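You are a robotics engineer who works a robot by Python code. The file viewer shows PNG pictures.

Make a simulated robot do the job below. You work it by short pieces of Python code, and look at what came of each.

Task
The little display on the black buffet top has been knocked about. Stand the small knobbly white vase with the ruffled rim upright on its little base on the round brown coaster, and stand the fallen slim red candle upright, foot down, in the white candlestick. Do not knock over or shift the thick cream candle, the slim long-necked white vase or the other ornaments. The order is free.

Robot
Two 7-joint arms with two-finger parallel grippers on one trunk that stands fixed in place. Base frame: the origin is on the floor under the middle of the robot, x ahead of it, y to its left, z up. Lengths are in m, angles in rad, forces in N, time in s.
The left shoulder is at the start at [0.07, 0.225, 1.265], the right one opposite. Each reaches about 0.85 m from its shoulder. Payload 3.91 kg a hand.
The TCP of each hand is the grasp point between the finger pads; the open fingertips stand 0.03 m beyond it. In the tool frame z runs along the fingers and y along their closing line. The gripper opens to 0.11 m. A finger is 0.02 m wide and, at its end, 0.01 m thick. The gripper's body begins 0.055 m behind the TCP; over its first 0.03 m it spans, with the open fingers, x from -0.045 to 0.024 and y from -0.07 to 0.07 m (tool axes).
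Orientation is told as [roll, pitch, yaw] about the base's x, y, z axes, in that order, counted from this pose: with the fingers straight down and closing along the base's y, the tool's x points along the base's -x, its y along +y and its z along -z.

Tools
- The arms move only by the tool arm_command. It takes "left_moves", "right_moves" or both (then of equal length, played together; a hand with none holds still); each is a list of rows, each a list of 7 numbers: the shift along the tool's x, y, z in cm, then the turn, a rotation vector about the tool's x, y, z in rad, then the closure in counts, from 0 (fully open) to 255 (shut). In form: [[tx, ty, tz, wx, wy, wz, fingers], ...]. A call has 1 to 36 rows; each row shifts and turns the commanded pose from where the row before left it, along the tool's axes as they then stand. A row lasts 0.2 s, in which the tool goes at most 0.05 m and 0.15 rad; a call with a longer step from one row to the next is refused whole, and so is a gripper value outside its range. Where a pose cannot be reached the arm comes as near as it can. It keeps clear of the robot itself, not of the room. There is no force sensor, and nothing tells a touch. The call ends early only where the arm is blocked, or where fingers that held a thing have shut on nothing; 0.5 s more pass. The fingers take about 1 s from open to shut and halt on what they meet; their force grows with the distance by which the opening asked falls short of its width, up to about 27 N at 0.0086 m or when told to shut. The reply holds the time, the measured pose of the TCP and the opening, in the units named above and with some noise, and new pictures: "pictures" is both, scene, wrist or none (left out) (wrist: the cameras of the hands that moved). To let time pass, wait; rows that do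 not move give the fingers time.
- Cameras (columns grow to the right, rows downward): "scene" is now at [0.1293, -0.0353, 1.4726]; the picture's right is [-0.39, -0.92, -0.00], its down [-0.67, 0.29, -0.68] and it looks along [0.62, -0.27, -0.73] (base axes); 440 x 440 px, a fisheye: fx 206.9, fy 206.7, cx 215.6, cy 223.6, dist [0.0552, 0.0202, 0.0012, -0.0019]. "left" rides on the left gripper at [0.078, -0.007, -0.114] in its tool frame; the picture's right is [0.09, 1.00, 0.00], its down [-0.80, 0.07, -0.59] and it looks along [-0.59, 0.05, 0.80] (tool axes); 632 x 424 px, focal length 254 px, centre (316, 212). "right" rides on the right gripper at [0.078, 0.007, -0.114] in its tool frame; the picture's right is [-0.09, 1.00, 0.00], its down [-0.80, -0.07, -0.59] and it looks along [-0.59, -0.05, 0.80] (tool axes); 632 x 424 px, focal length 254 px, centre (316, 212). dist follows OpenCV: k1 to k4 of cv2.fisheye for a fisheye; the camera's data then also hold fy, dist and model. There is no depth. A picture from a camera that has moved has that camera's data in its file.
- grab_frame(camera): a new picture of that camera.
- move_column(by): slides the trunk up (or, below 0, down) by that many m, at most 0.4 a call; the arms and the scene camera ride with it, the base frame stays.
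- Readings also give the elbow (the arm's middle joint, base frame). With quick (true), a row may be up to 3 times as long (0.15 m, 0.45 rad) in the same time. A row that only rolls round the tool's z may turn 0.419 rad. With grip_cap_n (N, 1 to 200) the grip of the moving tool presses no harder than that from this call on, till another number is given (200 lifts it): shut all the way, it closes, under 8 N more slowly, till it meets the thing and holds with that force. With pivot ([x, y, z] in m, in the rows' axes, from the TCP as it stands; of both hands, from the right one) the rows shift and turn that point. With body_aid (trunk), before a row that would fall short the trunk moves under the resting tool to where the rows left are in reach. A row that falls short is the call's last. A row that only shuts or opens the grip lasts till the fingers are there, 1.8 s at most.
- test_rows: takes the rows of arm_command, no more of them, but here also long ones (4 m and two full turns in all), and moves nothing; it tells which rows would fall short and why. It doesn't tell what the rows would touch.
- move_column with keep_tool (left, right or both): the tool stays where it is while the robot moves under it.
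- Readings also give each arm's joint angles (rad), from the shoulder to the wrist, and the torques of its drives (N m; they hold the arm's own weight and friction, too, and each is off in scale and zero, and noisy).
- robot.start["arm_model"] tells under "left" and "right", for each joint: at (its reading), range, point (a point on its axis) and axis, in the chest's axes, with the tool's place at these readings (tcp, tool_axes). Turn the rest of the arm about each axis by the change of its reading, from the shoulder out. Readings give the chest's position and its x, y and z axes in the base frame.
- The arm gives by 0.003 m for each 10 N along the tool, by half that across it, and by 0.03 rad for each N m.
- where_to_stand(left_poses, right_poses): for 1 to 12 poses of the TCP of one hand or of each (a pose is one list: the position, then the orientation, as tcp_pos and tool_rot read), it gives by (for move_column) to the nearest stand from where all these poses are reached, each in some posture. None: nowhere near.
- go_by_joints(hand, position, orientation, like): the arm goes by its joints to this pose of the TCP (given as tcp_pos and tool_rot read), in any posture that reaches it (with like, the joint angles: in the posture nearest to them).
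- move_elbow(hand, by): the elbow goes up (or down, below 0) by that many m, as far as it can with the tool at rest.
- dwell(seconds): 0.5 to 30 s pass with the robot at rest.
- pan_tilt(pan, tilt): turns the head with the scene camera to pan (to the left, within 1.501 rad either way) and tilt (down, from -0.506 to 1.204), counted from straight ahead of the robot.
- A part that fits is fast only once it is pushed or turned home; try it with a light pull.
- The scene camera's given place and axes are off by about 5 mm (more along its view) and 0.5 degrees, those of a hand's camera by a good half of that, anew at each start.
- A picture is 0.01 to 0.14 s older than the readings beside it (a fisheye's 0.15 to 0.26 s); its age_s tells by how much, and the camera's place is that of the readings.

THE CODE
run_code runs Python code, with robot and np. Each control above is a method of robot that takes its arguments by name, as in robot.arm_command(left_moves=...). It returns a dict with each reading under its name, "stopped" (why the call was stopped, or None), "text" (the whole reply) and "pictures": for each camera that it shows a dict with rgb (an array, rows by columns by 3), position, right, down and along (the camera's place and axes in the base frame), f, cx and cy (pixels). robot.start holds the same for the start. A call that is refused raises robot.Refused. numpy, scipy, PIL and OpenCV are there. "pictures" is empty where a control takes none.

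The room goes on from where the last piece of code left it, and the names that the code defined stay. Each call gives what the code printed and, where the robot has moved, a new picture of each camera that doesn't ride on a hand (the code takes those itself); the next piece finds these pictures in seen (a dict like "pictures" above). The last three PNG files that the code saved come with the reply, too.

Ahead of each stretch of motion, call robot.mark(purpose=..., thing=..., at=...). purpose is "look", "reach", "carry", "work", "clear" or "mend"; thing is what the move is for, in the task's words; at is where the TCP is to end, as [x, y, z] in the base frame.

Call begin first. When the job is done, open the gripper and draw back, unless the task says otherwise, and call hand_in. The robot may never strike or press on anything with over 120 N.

Request:
begin()

```text
The code runs in /workdir/runs/start0.
time: 0.0
left_tcp_pos: [0.438, -0.0764, 1.3675]
left_tool_rot: [0.001, 0.003, -0.001]
left_finger_gap: 0.1099
left_joint angles: [2.902, -0.201, -2.449, 1.276, -0.182, 1.553, -2.606]
left_joint torques: [8.25, 10.48, 1.19, -7.29, 0.02, 0.01, -0.16]
left_elbow: [0.1537, 0.1521, 1.5428]
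right_tcp_pos: [0.3254, -0.4279, 1.2787]
right_tool_rot: [0.002, -0.003, 0.001]
right_finger_gap: 0.1096
right_joint angles: [0.267, 2.562, -0.066, 1.911, -1.463, 0.99, 1.791]
right_joint torques: [5.41, 7.86, 5.05, -6.08, 0.0, -0.02, 0.01]
right_elbow: [0.0216, -0.3901, 1.5102]
trunk travel left (down, up): [-0.76, 0.18]
chest position: [0.0039, -0.0028, 1.2659]
chest axes: [[1.0, 0.0, -0.0026], [0.0, 1.0, 0.002], [0.0026, -0.002, 1.0]]
head pan, tilt: [-0.405, 0.82]
at 0 s; pictures: scene
```

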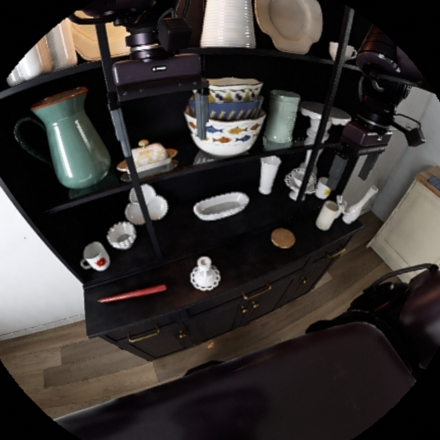

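```python
from PIL import Image
import cv2, json
print(robot.start.keys())
print(robot.start['arm_model'])
P={}
for c in ['scene','left','right']:
    r=robot.grab_frame(camera=c)
    p=r['pictures'][c]; P[c]=p
    print({k:v for k,v in p.items() if k!='rgb'})
    im=Image.fromarray(p['rgb'])
    s=3 if c=='scene' else 2
    im.resize((im.width*s,im.height*s),Image.BICUBIC).save(c+'.png')
```

```text
dict_keys(['stopped', 'text', 'time', 'left_tcp_pos', 'left_tool_rot', 'left_finger_gap', 'left_joint angles', 'left_joint torques', 'left_elbow', 'right_tcp_pos', 'right_tool_rot', 'right_finger_gap', 'right_joint angles', 'right_joint torques', 'right_elbow', 'trunk travel left (down, up)', 'chest position', 'chest axes', 'head pan, tilt', 'pictures', 'arm_model'])
{'left': {'at': [2.90196, -0.20054, -2.44852, 1.27549, -0.18082, 1.55369, -2.60543], 'range': [[-1.15192, 2.96706], [-0.40143, 2.56563], [-2.56563, 2.56563], [0.03491, 2.51327], [-1.46608, 1.46608], [-2.00713, 2.00713], [-3.00197, 3.00197]], 'point': [[0.0667, 0.1576, 0.0], [0.0667, 0.2276, -0.0001], [0.0874, 0.2098, 0.0857], [0.1501, 0.1559, 0.2797], [0.3651, -0.0315, 0.2962], [0.4296, -0.0698, 0.2952], [0.4298, -0.0699, 0.2402]], 'axis': [[0.0, -1.0, 0.002], [-0.972, 0.0005, 0.2348], [-0.2301, 0.1972, -0.953], [0.6571, 0.7538, -0.0027], [-0.0112, 0.0062, -0.9999], [0.5107, 0.8597, -0.0004], [-0.0036, 0.0025, 1.0]], 'slides': [False, False, False, False, False, False, False], 'tcp': [0.4303, -0.0703, 0.1052], 'tool_axes': [[-1.0, -0.0002, -0.0036], [-0.0002, 1.0, -0.0025], [0.0036, -0.0025, -1.0]]}, 'right': {'at': [0.26651, 2.56145, -0.0672, 1.91026, -1.46328, 0.98943, 1.79071], 'range': [[-1.15192, 2.96706], [-0.40143, 2.56563], [-2.56563, 2.56563], [0.03491, 2.51327], [-1.46608, 1.46608], [-2.00713, 2.00713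], [-3.00197, 3.00197]], 'point': [[0.0667, -0.1524, 0.0007], [0.0667, -0.2224, 0.0008], [0.0467, -0.2716, 0.0735], [0.0194, -0.3875, 0.2476], [0.3039, -0.3613, 0.2496], [0.3179, -0.4225, 0.2086], [0.3183, -0.4227, 0.1536]], 'axis': [[0.0, -1.0, 0.002], [-0.964, -0.0005, -0.2659], [-0.2224, -0.5465, 0.8074], [-0.0807, 0.8356, 0.5434], [0.1138, -0.5338, 0.8379], [0.9758, 0.2184, 0.0066], [0.0073, -0.0025, -1.0]], 'slides': [False, False, False, False, False, False, False], 'tcp': [0.3193, -0.423, 0.0186], 'tool_axes': [[-1.0, -0.0003, -0.0073], [-0.0003, 1.0, -0.0025], [0.0073, -0.0025, -1.0]]}}
{'position': array([ 0.1293, -0.0353,  1.4726]), 'right': array([-3.946e-01, -9.189e-01, -8.000e-04]), 'down': array([-0.6743,  0.2902, -0.6791]), 'along': array([ 0.6242, -0.2674, -0.7341]), 'f': 206.9, 'cx': 215.6, 'cy': 223.6, 'fy': 206.7, 'dist': array([ 0.0552,  0.0202,  0.0012, -0.0019]), 'model': 'fisheye', 'age_s': 0.169}
{'position': array([ 0.3592, -0.083 ,  1.4811]), 'right': array([-0.0878,  0.9961,  0.0014]), 'down': array([0.8023, 0.0699, 0.5928]), 'along': array([ 0.5905,  0.0532, -0.8053]), 'f': 254.3, 'cx': 316.0, 'cy': 212.0, 'age_s': 0.043}
{'position': array([ 0.2477, -0.4204,  1.3917]), 'right': array([0.0874, 0.9961, 0.0018]), 'down': array([ 0.7996, -0.0712,  0.5962]), 'along': array([ 0.5942, -0.0507, -0.8028]), 'f': 254.3, 'cx': 316.0, 'cy': 212.0, 'age_s': 0.046}
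at 0 s; pictures: scene.png, left.png, right.png
```

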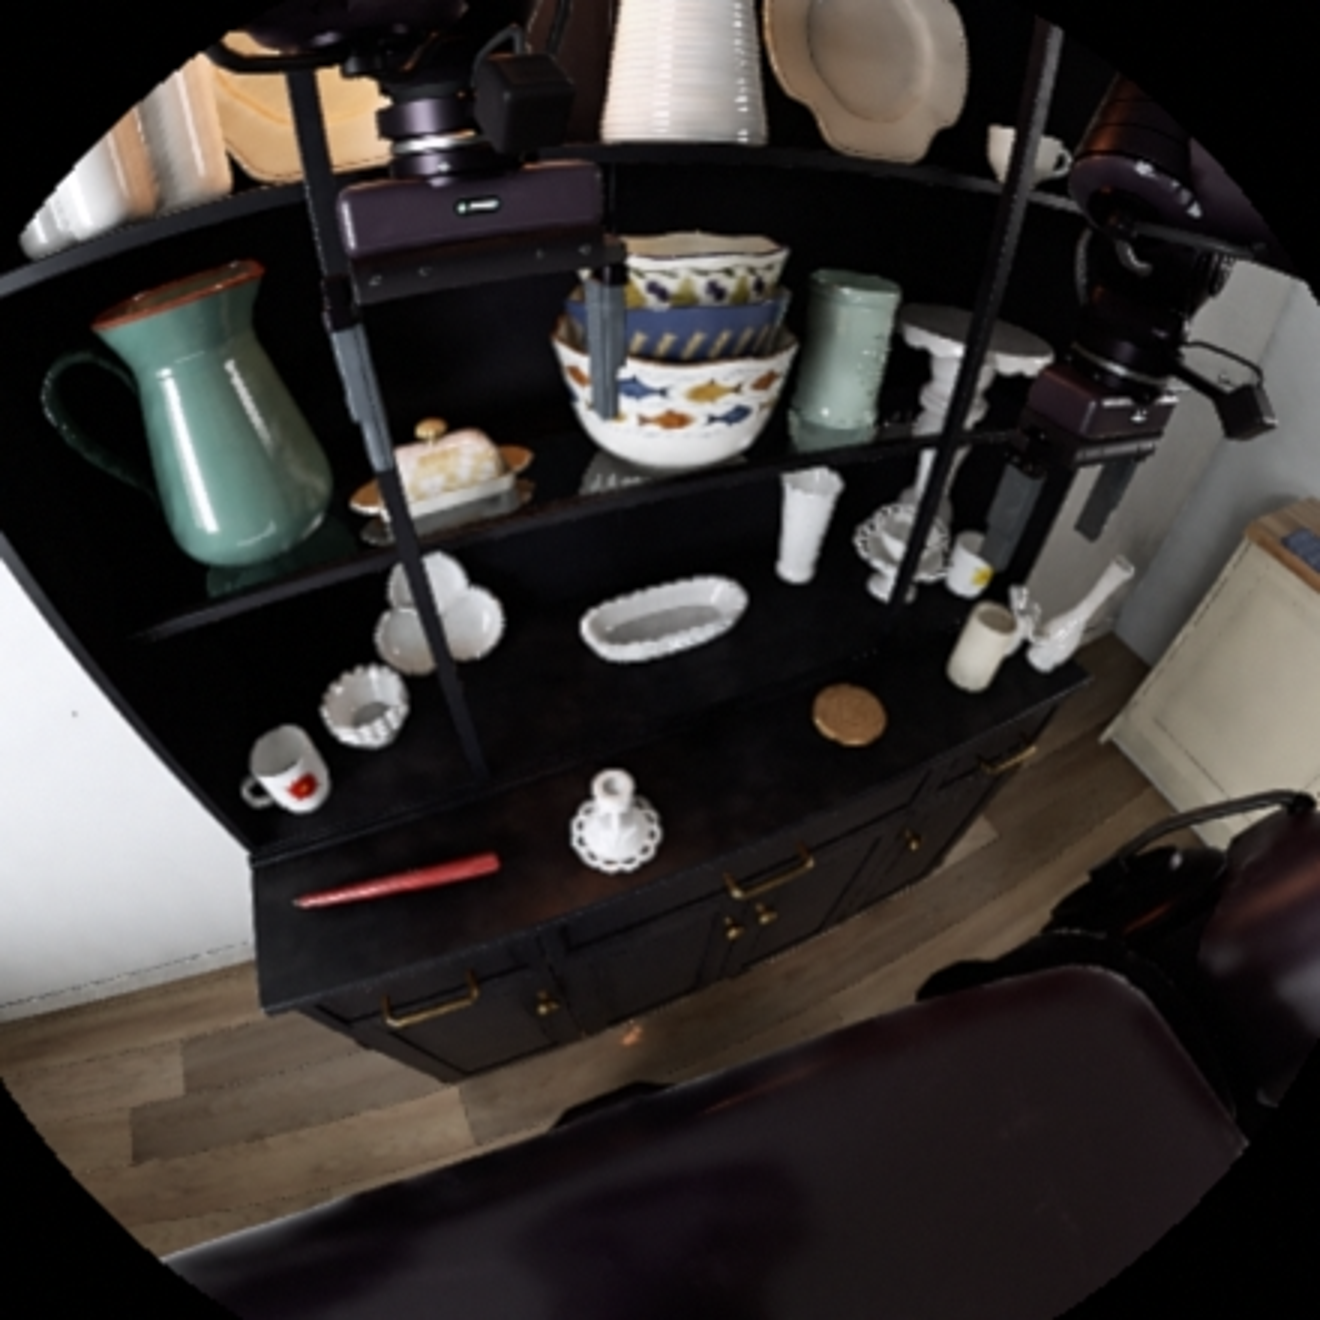

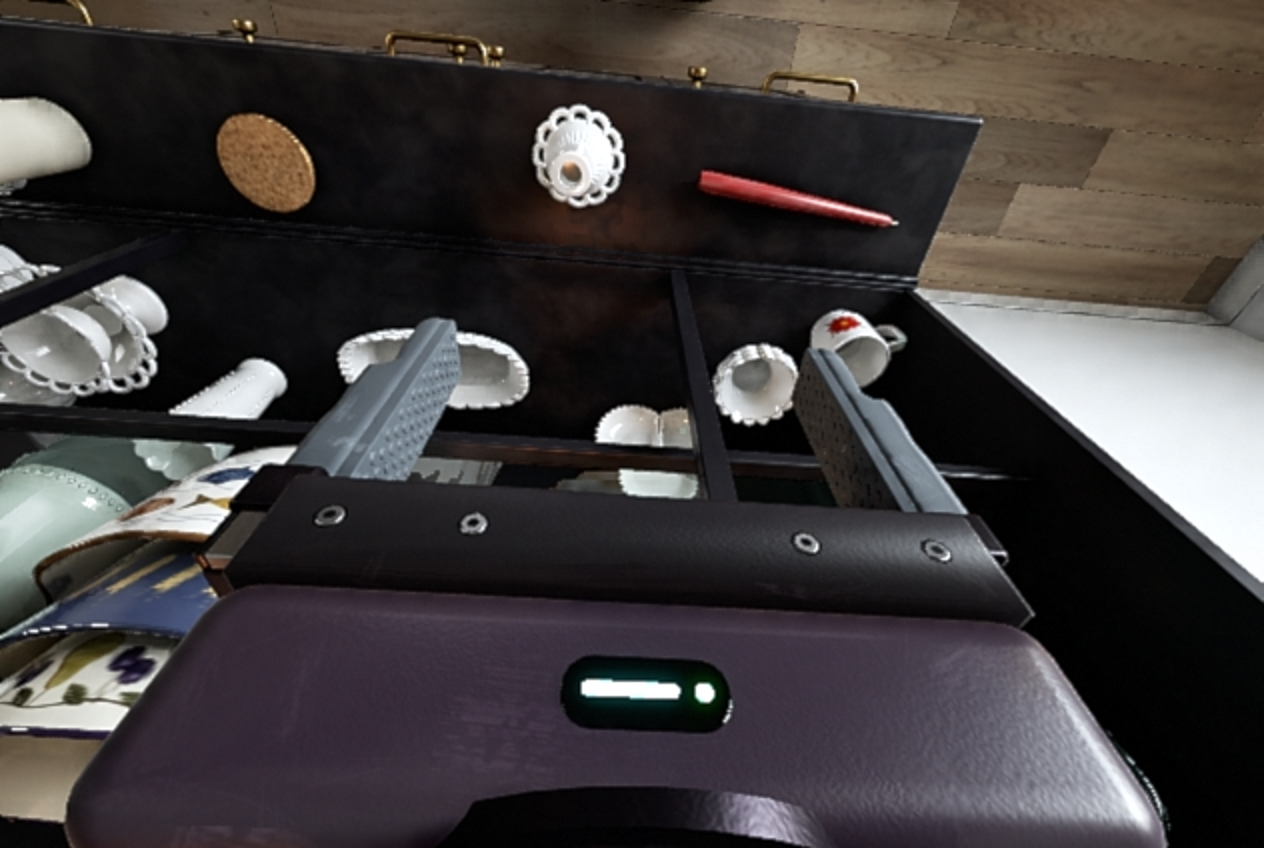

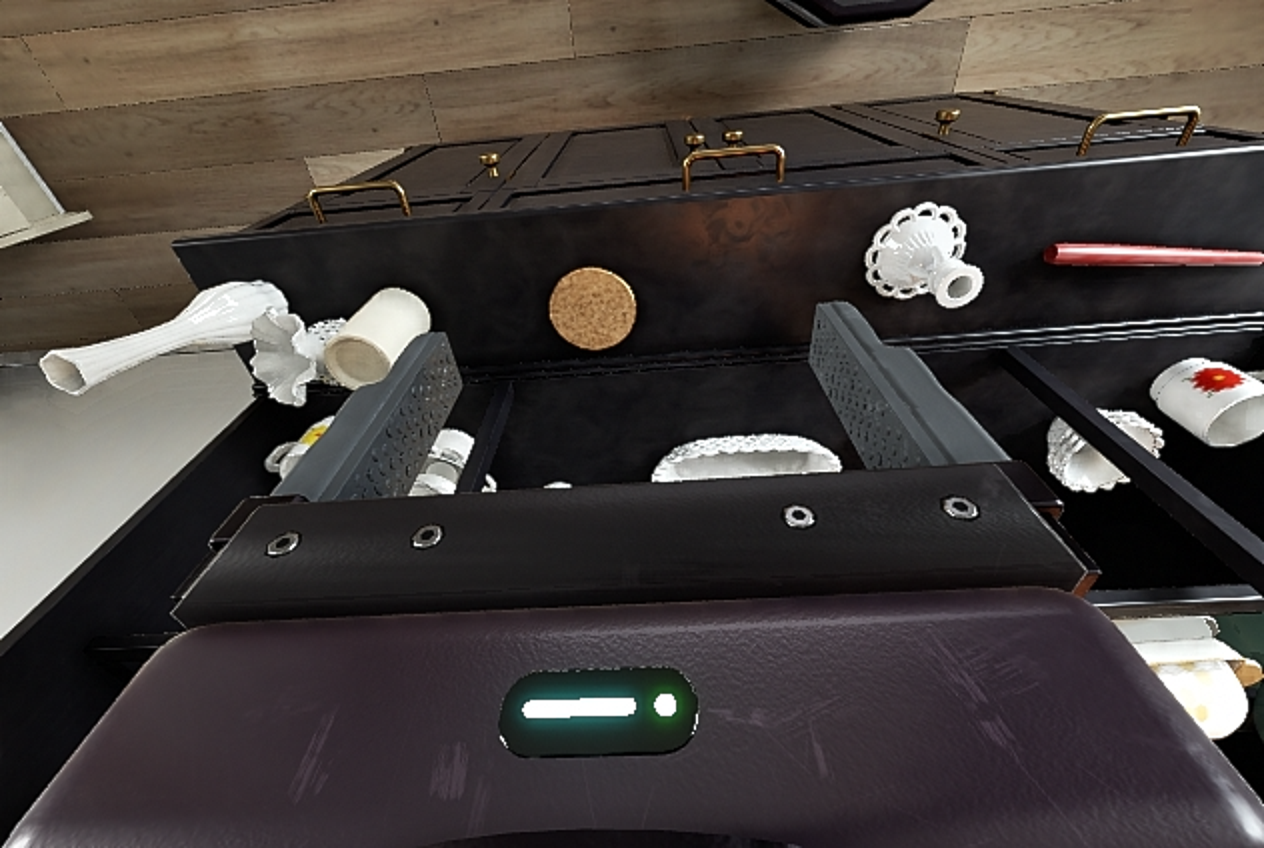

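```python
from scipy.spatial.transform import Rotation as Rot
from scipy.optimize import least_squares
from PIL import ImageDraw
def camR(p):
    M=np.array([p['right'],p['down'],p['along']]).T
    U,_,Vt=np.linalg.svd(M); return U@Vt
def ray(p,u,v):
    if p.get('model')=='fisheye':
        x=(u-p['cx'])/p['f']; y=(v-p['cy'])/p['fy']; td=np.hypot(x,y); k=p['dist']; t=td
        for i in range(30):
            f=t*(1+k[0]*t**2+k[1]*t**4+k[2]*t**6+k[3]*t**8)-td
            df=1+3*k[0]*t**2+5*k[1]*t**4+7*k[2]*t**6+9*k[3]*t**8
            t-=f/df
        d=np.array([np.sin(t)*x/td,np.sin(t)*y/td,np.cos(t)])
    else:
        d=np.array([(u-p['cx'])/p['f'],(v-p['cy'])/p['f'],1.]); d/=np.linalg.norm(d)
    return np.array(p['position']),camR(p)@d
def proj(p,X):
    X=np.atleast_2d(X); d=(X-p['position'])@camR(p)
    if p.get('model')=='fisheye':
        r=np.hypot(d[:,0],d[:,1]); t=np.arctan2(r,d[:,2]); k=p['dist']
        td=t*(1+k[0]*t**2+k[1]*t**4+k[2]*t**6+k[3]*t**8)
        o=np.c_[p['cx']+p['f']*td*d[:,0]/r,p['cy']+p['fy']*td*d[:,1]/r]
    else:
        o=np.c_[p['cx']+p['f']*d[:,0]/d[:,2],p['cy']+p['f']*d[:,1]/d[:,2]]
    return o
def tri(obs):
    A=np.zeros((3,3));b=np.zeros(3)
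    for p,u,v in obs:
        o,d=ray(p,u,v); M=np.eye(3)-np.outer(d,d); A+=M; b+=M@o
    X=np.linalg.solve(A,b)
    return X,[np.round(proj(p,X)[0]-[u,v],1).tolist() for p,u,v in obs]
def onz(p,u,v,z):
    o,d=ray(p,u,v); return o+d*(z-o[2])/d[2]
def crop(p,box,s,name=None,gamma=1.0,pts=None,lines=None,grid=10):
    a=(255*(p['rgb']/255.)**gamma).astype(np.uint8)
    im=Image.fromarray(a).crop(box); im=im.resize((im.width*s,im.height*s),Image.BICUBIC)
    d=ImageDraw.Draw(im)
    T=lambda u,v:((u-box[0]+.5)*s,(v-box[1]+.5)*s)
    if grid:
        for u in range((box[0]//grid+1)*grid,box[2],grid):
            x,_=T(u,0); d.line([(x,0),(x,8)],fill=(0,255,0)); d.text((x-8,9),str(u),fill=(0,255,0))
        for v in range((box[1]//grid+1)*grid,box[3],grid):
            _,y=T(0,v); d.line([(0,y),(8,y)],fill=(0,255,0)); d.text((10,y-5),str(v),fill=(0,255,0))
    if pts is not None:
        for u,v in proj(p,np.array(pts)):
            x,y=T(u,v); d.ellipse([x-2,y-2,x+2,y+2],fill=(0,255,255))
    if lines is not None:
        cols=[(0,255,255),(255,0,255),(0,255,0),(255,255,0),(0,128,255),(255,128,0)]
        for i,L in enumerate(lines):
            d.line([T(u,v) for u,v in proj(p,np.array(L))],fill=cols[i%6],width=1)
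    if name: im.save(name)
    return im
np.set_printoptions(precision=4,suppress=True)
P0=dict(P)
crop(P['right'],(10,110,240,220),6,'a.png',0.8)
crop(P['scene'],(260,160,390,260),10,'b.png',0.7)
crop(P['left'],(250,30,500,160),5,'c.png',0.7)
```

```text
at 0 s; pictures: a.png, b.png, c.png
```

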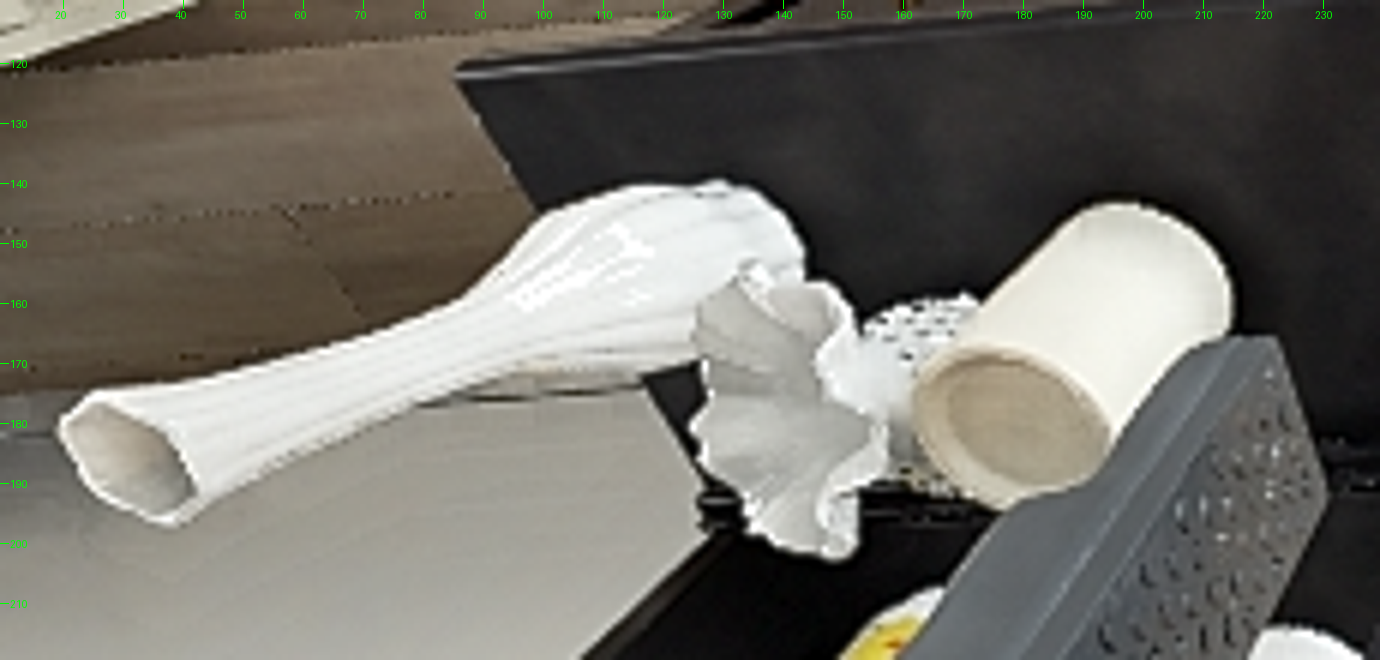

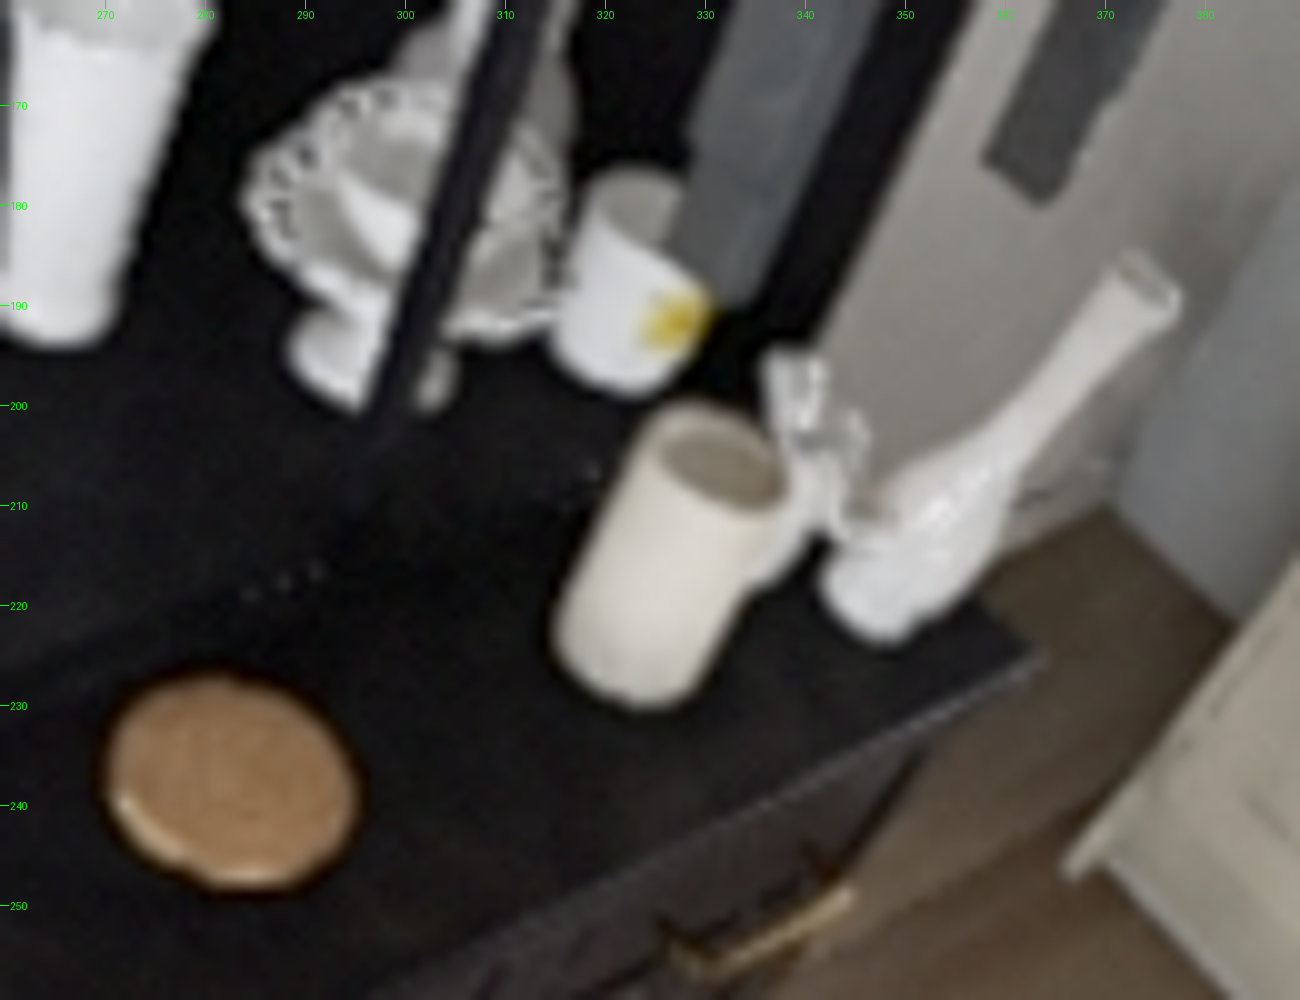

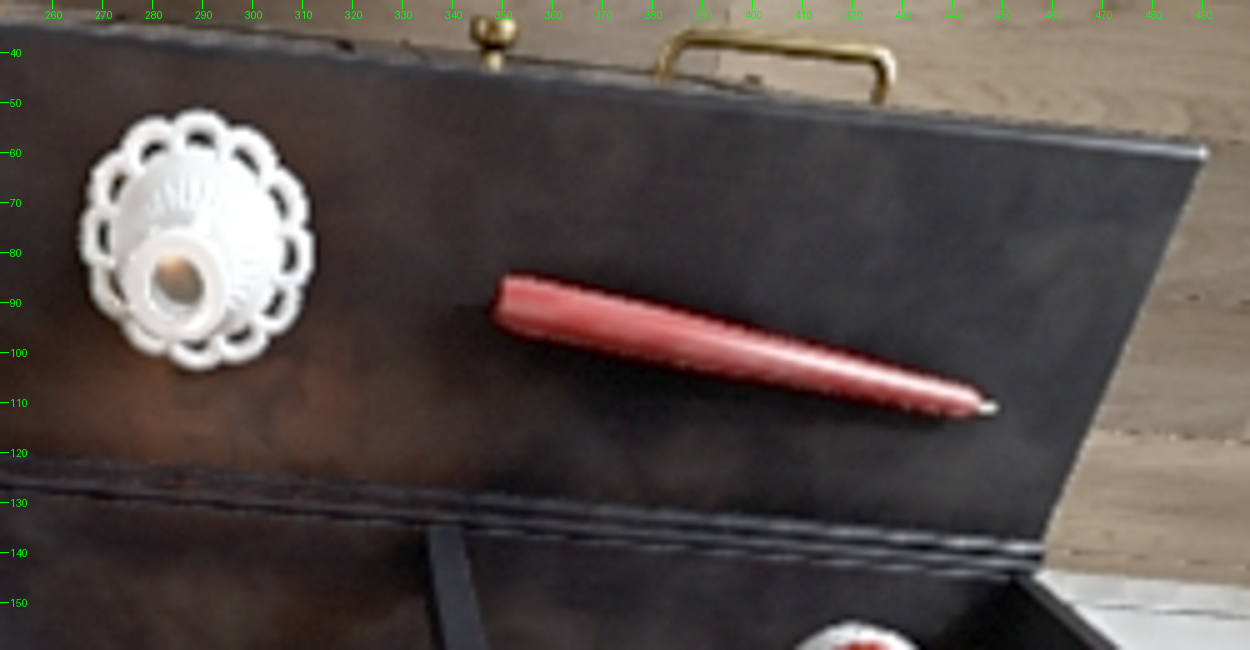

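```python
crop(P['right'],(410,70,632,200),6,'a.png',0.7)
crop(P['left'],(0,20,180,150),7,'b.png',0.7)
crop(P['scene'],(70,230,240,350),8,'c.png',0.6)
S,L,R=P['scene'],P['left'],P['right']
print('coaster',tri([(S,282.6,237.3),(L,132.7,81),(R,296,154)]))
print('stick top',tri([(S,204,262),(L,284.7,86.3),(R,479.5,143.7)]))
print('corner L',tri([(S,87,335.5),(L,491,60)]))
print('corner R',tri([(S,364,225),(R,85.5,121.5)]))
print('cream top',tri([(S,331.5,205.5),(R,178.5,180.5)]))
print('slim top',tri([(S,374,188),(R,30.5,186)]))
```

```text
coaster (array([ 0.4948, -0.4896,  0.832 ]), [[-0.0, 0.2], [0.5, -2.2], [-0.5, 2.4]])
stick top (array([ 0.4561, -0.1341,  0.9362]), [[-0.8, -0.6], [0.3, -2.6], [-1.5, 1.2]])
corner L (array([0.387 , 0.3035, 0.835 ]), [[-0.6, -0.1], [-0.8, -0.3]])
corner R (array([ 0.3776, -0.9312,  0.8309]), [[0.5, 0.3], [1.3, 1.3]])
cream top (array([ 0.4814, -0.7192,  0.9398]), [[0.4, 0.5], [0.7, 1.3]])
slim top (array([ 0.4208, -0.897 ,  1.036 ]), [[0.6, 0.4], [1.7, 1.5]])
at 0 s; pictures: a.png, b.png, c.png
```

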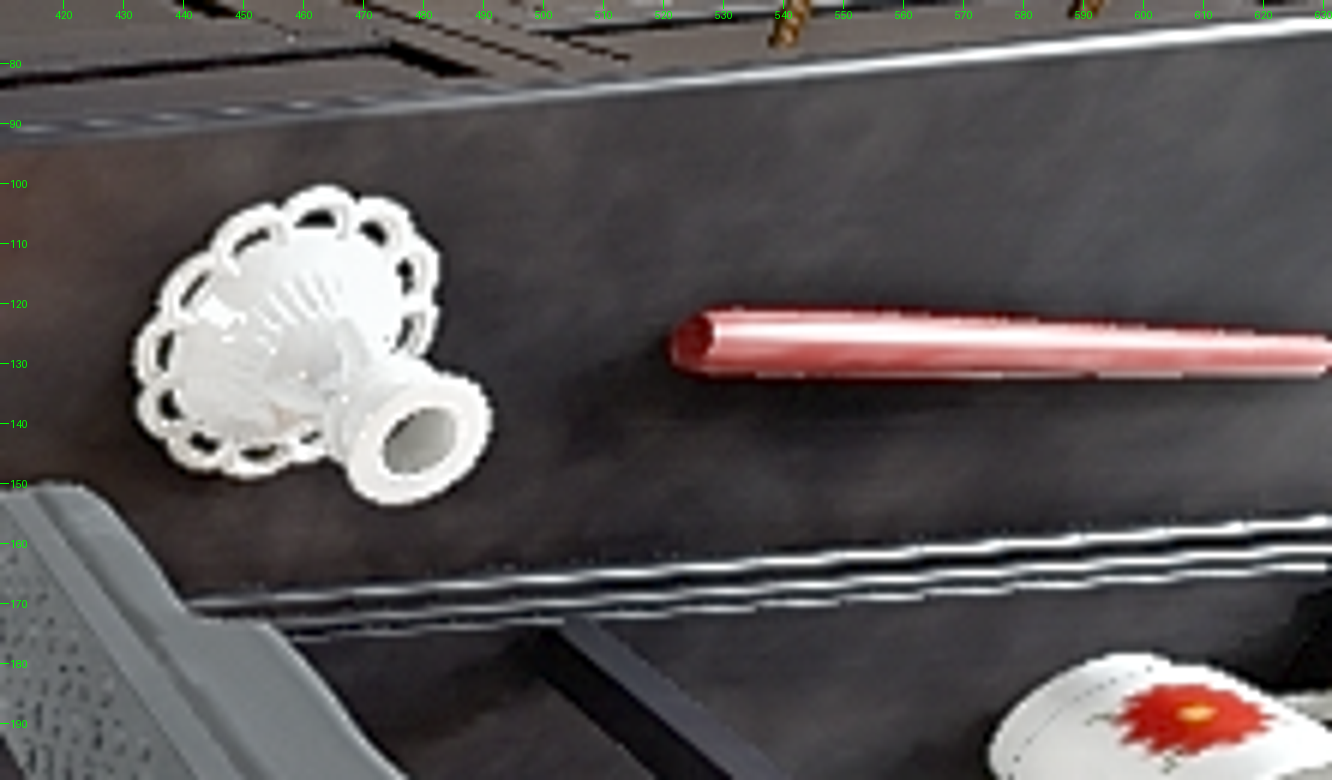

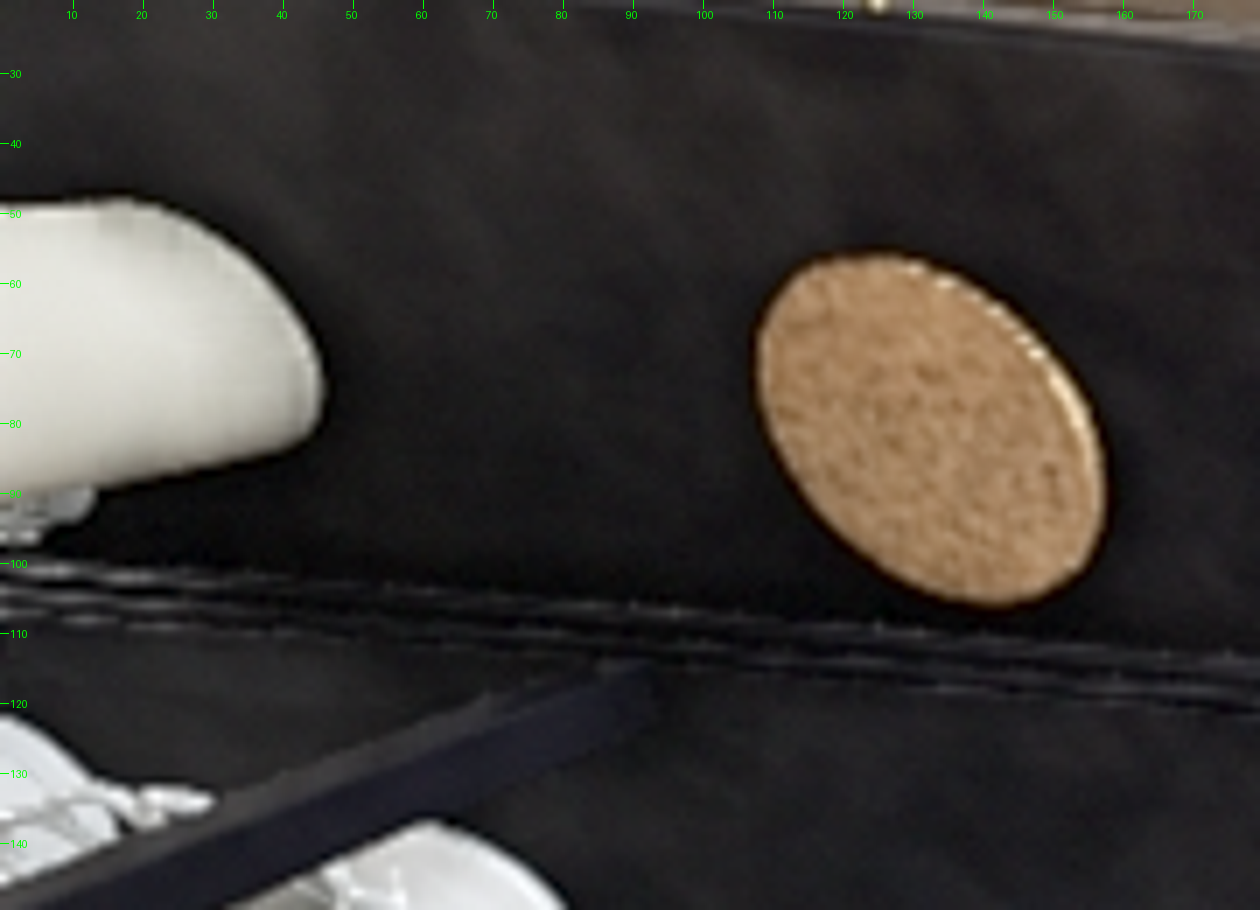

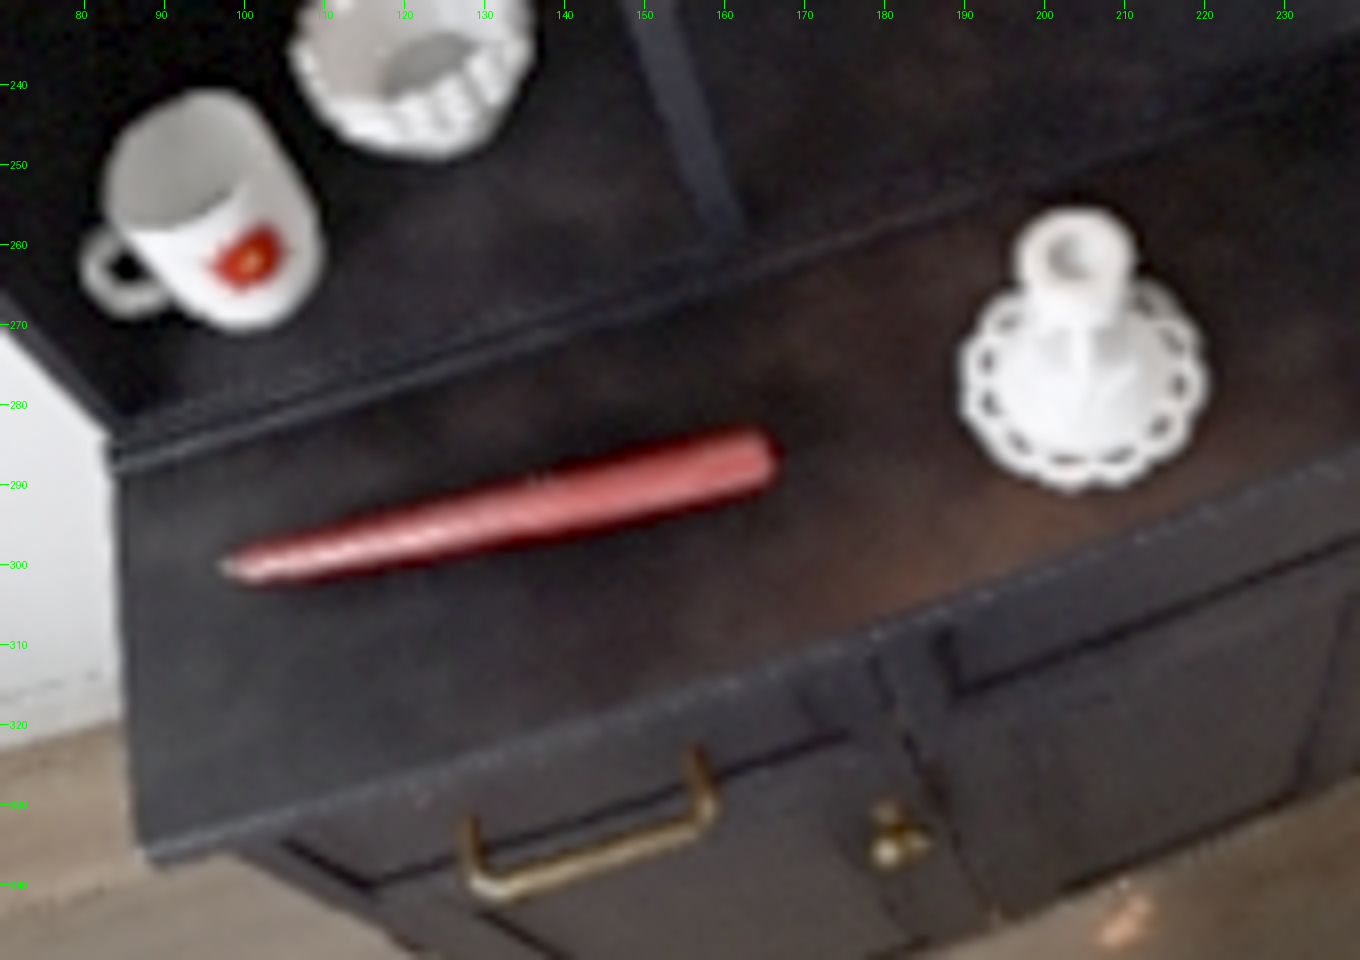

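```python
print('rim',tri([(S,342,204),(R,141,178)]))
print('rim far',tri([(S,338,195),(R,149,201)]))
print('rim near',tri([(S,347,212),(R,134,154)]))
for z in [.83,.86,.9]: print('body',onz(R,168,175,z))
print('cream base',onz(R,199,157,.83),onz(S,323,223,.83),onz(L,25,66,.83))
print('slim base',onz(R,129,152,.83),onz(S,347,218,.83))
print('vase foot',onz(L,13,91,.83))
print('candle foot',tri([(S,165.7,286.7),(L,348.8,89.5),(R,525,126.3)]))
print('candle tip',tri([(S,97.5,300),(L,449,111)]),onz(L,446,110.6,.838))
print('stick base',tri([(S,205,277),(L,289,77.5),(R,457,124.7)]))
print('hutch foot',onz(L,458,138,.83),onz(L,458,143,.83),onz(R,127,191,.83),onz(R,128,198,.83))
print('post1 foot',tri([(S,159.5,260),(L,338.5,135),(R,504,174)]))
print('post2 foot',tri([(S,294,212),(L,89,114),(R,252,192)]))
crop(S,(0,0,440,300),3,'a.png',0.45,grid=20)
crop(L,(0,0,632,424),2,'b.png',0.45,grid=20)
crop(R,(0,0,632,424),2,'c.png',0.45,grid=20)
```

```text
rim (array([ 0.4816, -0.8101,  0.9174]), [[0.7, 0.7], [1.2, 1.9]])
rim far (array([ 0.5148, -0.7922,  0.9522]), [[0.1, 0.2], [0.2, 0.5]])
rim near (array([ 0.4333, -0.7998,  0.9123]), [[1.4, 1.1], [2.7, 3.4]])
body [ 0.517  -0.8115  0.83  ]
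body [ 0.5026 -0.7906  0.86  ]
body [ 0.4834 -0.7628  0.9   ]
cream base [ 0.4772 -0.7177  0.83  ] [ 0.4847 -0.7227  0.83  ] [ 0.4899 -0.7225  0.83  ]
slim base [ 0.4505 -0.8761  0.83  ] [ 0.456  -0.8745  0.83  ]
vase foot [ 0.5465 -0.7807  0.83  ]
candle foot (array([0.4642, 0.003 , 0.8526]), [[-0.7, -0.6], [0.7, -2.8], [-1.9, 1.7]])
candle tip (array([0.496 , 0.2468, 0.8475]), [[-0.8, -0.1], [-1.1, -0.5]]) [0.4986 0.2472 0.838 ]
stick base (array([ 0.4543, -0.1334,  0.8396]), [[-0.4, -0.1], [0.5, -2.7], [-1.3, 2.2]])
hutch foot [0.5644 0.3096 0.83  ] [0.5775 0.3152 0.83  ] [ 0.5526 -0.9372  0.83  ] [ 0.5735 -0.9461  0.83  ]
post1 foot (array([ 0.5709, -0.0055,  0.8586]), [[-0.2, -0.7], [0.8, -1.2], [-0.9, 0.2]])
post2 foot (array([ 0.5762, -0.6082,  0.8535]), [[0.1, 1.0], [-1.0, -0.5], [0.4, 2.1]])
at 0 s; pictures: a.png, b.png, c.png
```

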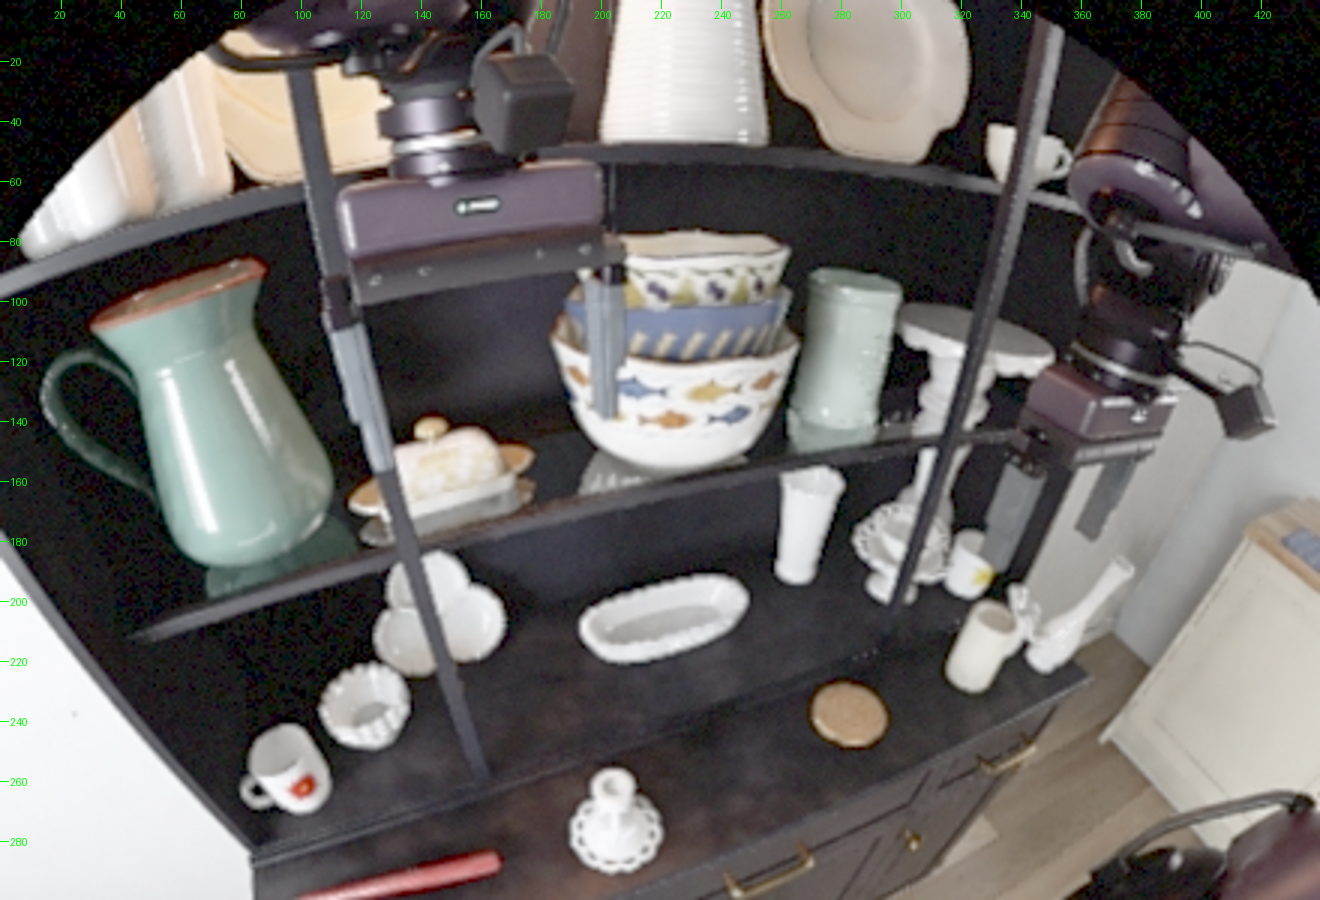

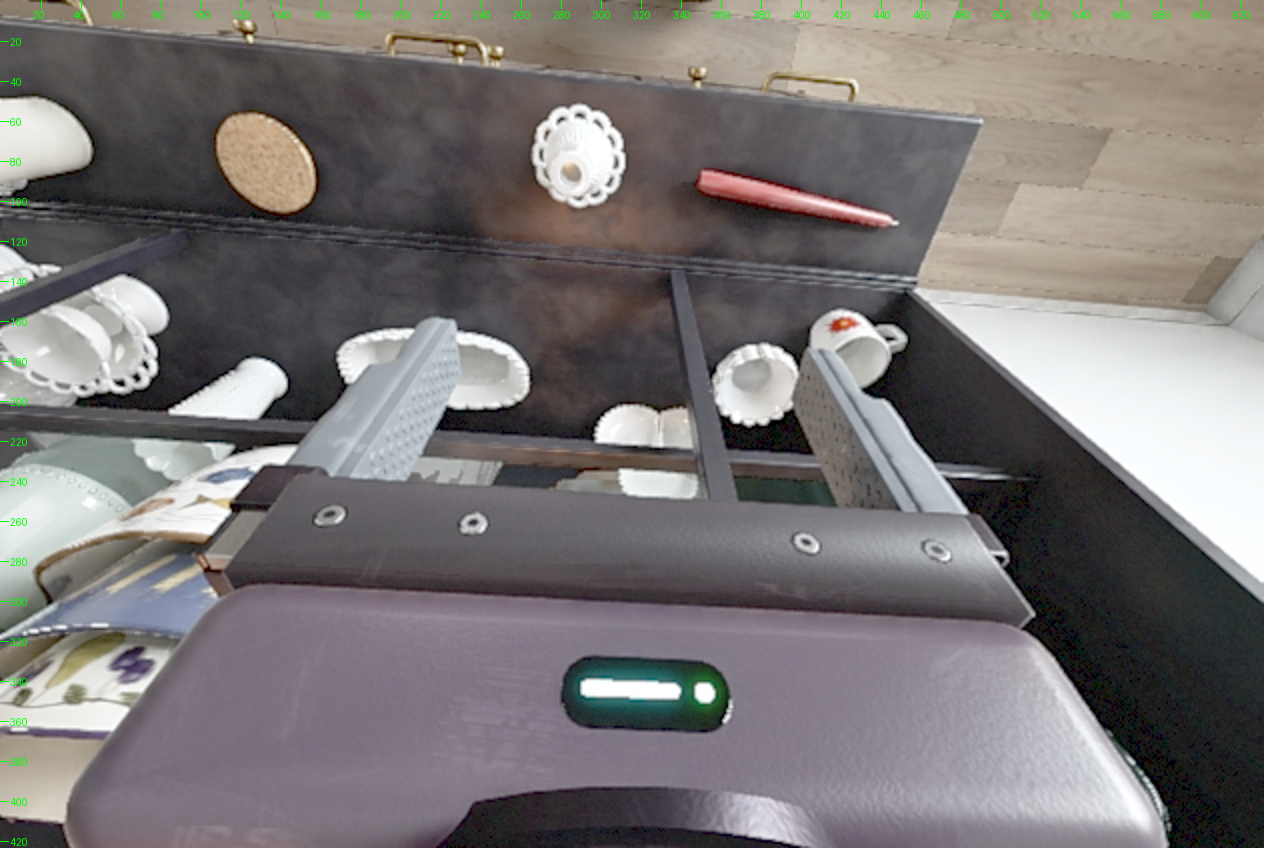

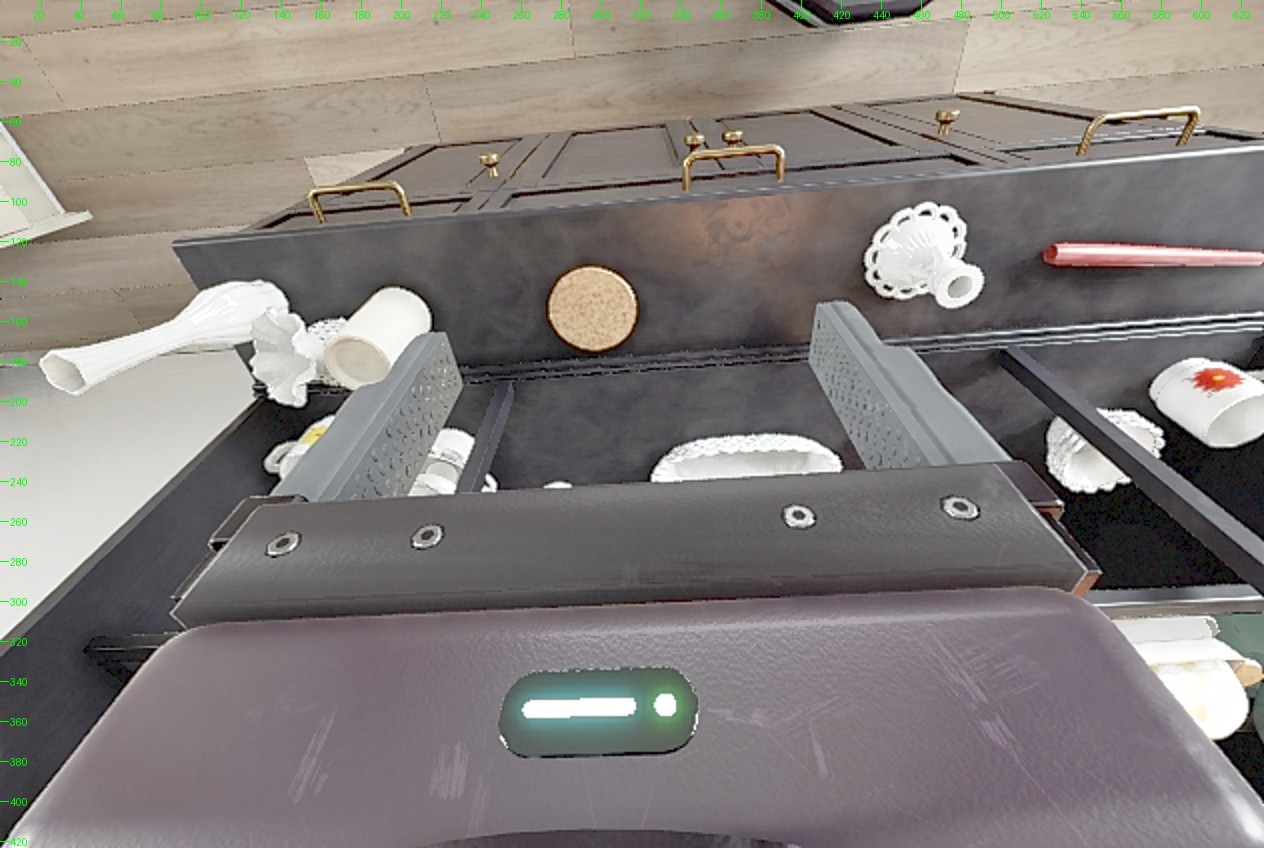

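```python
AM=robot.start['arm_model']
R0=np.diag([-1.,1,-1])
def rpy2R(r): return Rot.from_euler('xyz',r).as_matrix()@R0
def R2rpy(M): return Rot.from_matrix(M@R0.T).as_euler('xyz')
st=robot.start
def fk(h,q,cp=None,ca=None):
    m=AM[h]; cp=np.array(st['chest position'] if cp is None else cp); ca=np.array(st['chest axes'] if ca is None else ca).T
    Rm=np.eye(3); t=np.zeros(3); pts=[];axs=[]
    for i in range(7):
        a=np.array(m['axis'][i]);a=a/np.linalg.norm(a); p=np.array(m['point'][i])
        pts.append(Rm@p+t); axs.append(Rm@a)
        Ri=cv2.Rodrigues(a*(q[i]-m['at'][i]))[0]
        t=t+Rm@(p-Ri@p); Rm=Rm@Ri
    tcp=Rm@np.array(m['tcp'])+t; T=Rm@np.array(m['tool_axes']).T
    return ca@tcp+cp, ca@T, np.array(pts)@ca.T+cp, np.array(axs)@ca.T
for h in ['left','right']:
    print(fk(h,st[h+'_joint angles'])[:3], st[h+'_tcp_pos'])
def ik(h,X,M,q0,cp=None,it=100):
    q=np.array(q0,float); rg=np.array(AM[h]['range'])
    for i in range(it):
        t,T,pts,ax=fk(h,q,cp)
        e=np.r_[X-t,0.3*Rot.from_matrix(M@T.T).as_rotvec()]
        if np.linalg.norm(e)<2e-4: break
        J=np.r_[np.cross(ax,t-pts).T,0.3*ax.T]
        for k in range(3):
            dq=J.T@np.linalg.solve(J@J.T+1e-4*np.eye(6),e)
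            bad=((q>=rg[:,1]-1e-6)&(dq>0))|((q<=rg[:,0]+1e-6)&(dq<0))
            if not bad.any(): break
            J[:,bad]=0
        dq*=min(1,0.3/max(1e-9,np.abs(dq).max()))
        q=np.clip(q+dq,rg[:,0],rg[:,1])
    return q,np.linalg.norm(e)
def toolR(az,el,up=True,roll=0):
    az,el=np.radians([az,el])
    z=np.array([np.cos(el)*np.cos(az),np.cos(el)*np.sin(az),-np.sin(el)])
    y=np.array([-np.sin(az),np.cos(az),0])*(-1 if up else 1)
    return np.c_[np.cross(y,z),y,z]@Rot.from_rotvec([0,0,np.radians(roll)]).as_matrix()
for az in [0,-15,-30,-50]:
    for el in [0,20,45,60,70]:
        o=[]
        for up in [True,False]:
            r=robot.where_to_stand(right_poses=[[0.5,-0.8,0.89]+R2rpy(toolR(az,el,up)).tolist()])
            o.append(r.get('by',r['text']))
        print(az,el,o)
print(r)
```

```text
(array([ 0.4347, -0.0732,  1.3695]), array([[-1.    , -0.0012,  0.0014],
       [-0.0011,  1.    ,  0.0001],
       [-0.0014,  0.0001, -1.    ]]), array([[ 0.0706,  0.1548,  1.266 ],
       [ 0.0706,  0.2248,  1.2661],
       [ 0.0915,  0.2068,  1.3518],
       [ 0.1547,  0.1524,  1.5455],
       [ 0.3698, -0.035 ,  1.5608],
       [ 0.4344, -0.0732,  1.5595],
       [ 0.4345, -0.0731,  1.5045]])) [0.438, -0.0764, 1.3675]
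(array([ 0.3233, -0.4254,  1.2831]), array([[-1.    , -0.0015,  0.0053],
       [-0.0015,  1.    , -0.0008],
       [-0.0053, -0.0008, -1.    ]]), array([[ 0.0706, -0.1552,  1.2661],
       [ 0.0706, -0.2252,  1.2661],
       [ 0.0507, -0.2745,  1.3388],
       [ 0.0238, -0.3906,  1.5128],
       [ 0.3083, -0.3641,  1.5142],
       [ 0.3223, -0.4252,  1.4731],
       [ 0.3226, -0.4253,  1.4181]])) [0.3254, -0.4279, 1.2787]
solution.py:74: UserWarning: Gimbal lock detected. Setting third angle to zero since it is not possible to uniquely determine all angles.
0 0 [-0.3, -0.3]
0 20 [-0.3, -0.3]
0 45 [None, None]
0 60 [None, None]
0 70 [None, None]
-15 0 [-0.3, -0.3]
-15 20 [-0.3, -0.3]
-15 45 [-0.2, -0.2]
-15 60 [None, None]
-15 70 [None, None]
-30 0 [-0.3, -0.3]
-30 20 [-0.3, -0.3]
-30 45 [-0.2, -0.2]
-30 60 [None, None]
-30 70 [None, None]
-50 0 [-0.3, -0.3]
-50 20 [-0.3, -0.3]
-50 45 [-0.2, -0.2]
-50 60 [-0.2, -0.2]
-50 70 [None, None]
{'stopped': None, 'text': 'by: None', 'by': None, 'pictures': {}}
at 0 s; pictures: scene
```

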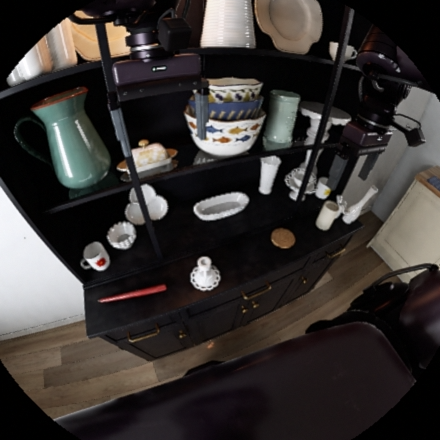

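```python
def grab(c,n=4):
    ps=[robot.grab_frame(camera=c)['pictures'][c] for i in range(n)]
    p=dict(ps[-1])
    p['rgb']=np.mean([q['rgb'] for q in ps],0).round().astype(np.uint8)
    for k in ['position','right','down','along']: p[k]=np.mean([q[k] for q in ps],0)
    return p
P0={c:grab(c,6) for c in ['scene','left','right']}
crop(P0['right'],(100,130,230,215),10,'a.png',1.5)
crop(P0['scene'],(305,180,385,240),15,'b.png',1.3)
for az in [-20,-40,-60,-80]:
    for el in [0,20,35,45]:
        g=toolR(-97,90-el,True); f=toolR(az,el,True)
        r=robot.where_to_stand(left_poses=[[0.478,0.10,0.86]+R2rpy(g).tolist(),[0.455,-0.134,1.0]+R2rpy(f).tolist(),[0.455,-0.134,1.06]+R2rpy(f).tolist()])
        print(az,el,r['by'])
```

```text
-20 0 0.0
-20 20 0.0
-20 35 0.0
-20 45 0.0
-40 0 0.0
-40 20 0.0
-40 35 0.0
-40 45 0.0
-60 0 0.0
-60 20 0.0
-60 35 0.0
-60 45 0.0
-80 0 0.0
-80 20 0.0
-80 35 0.0
-80 45 0.0
at 0 s; pictures: scene, a.png, b.png
```

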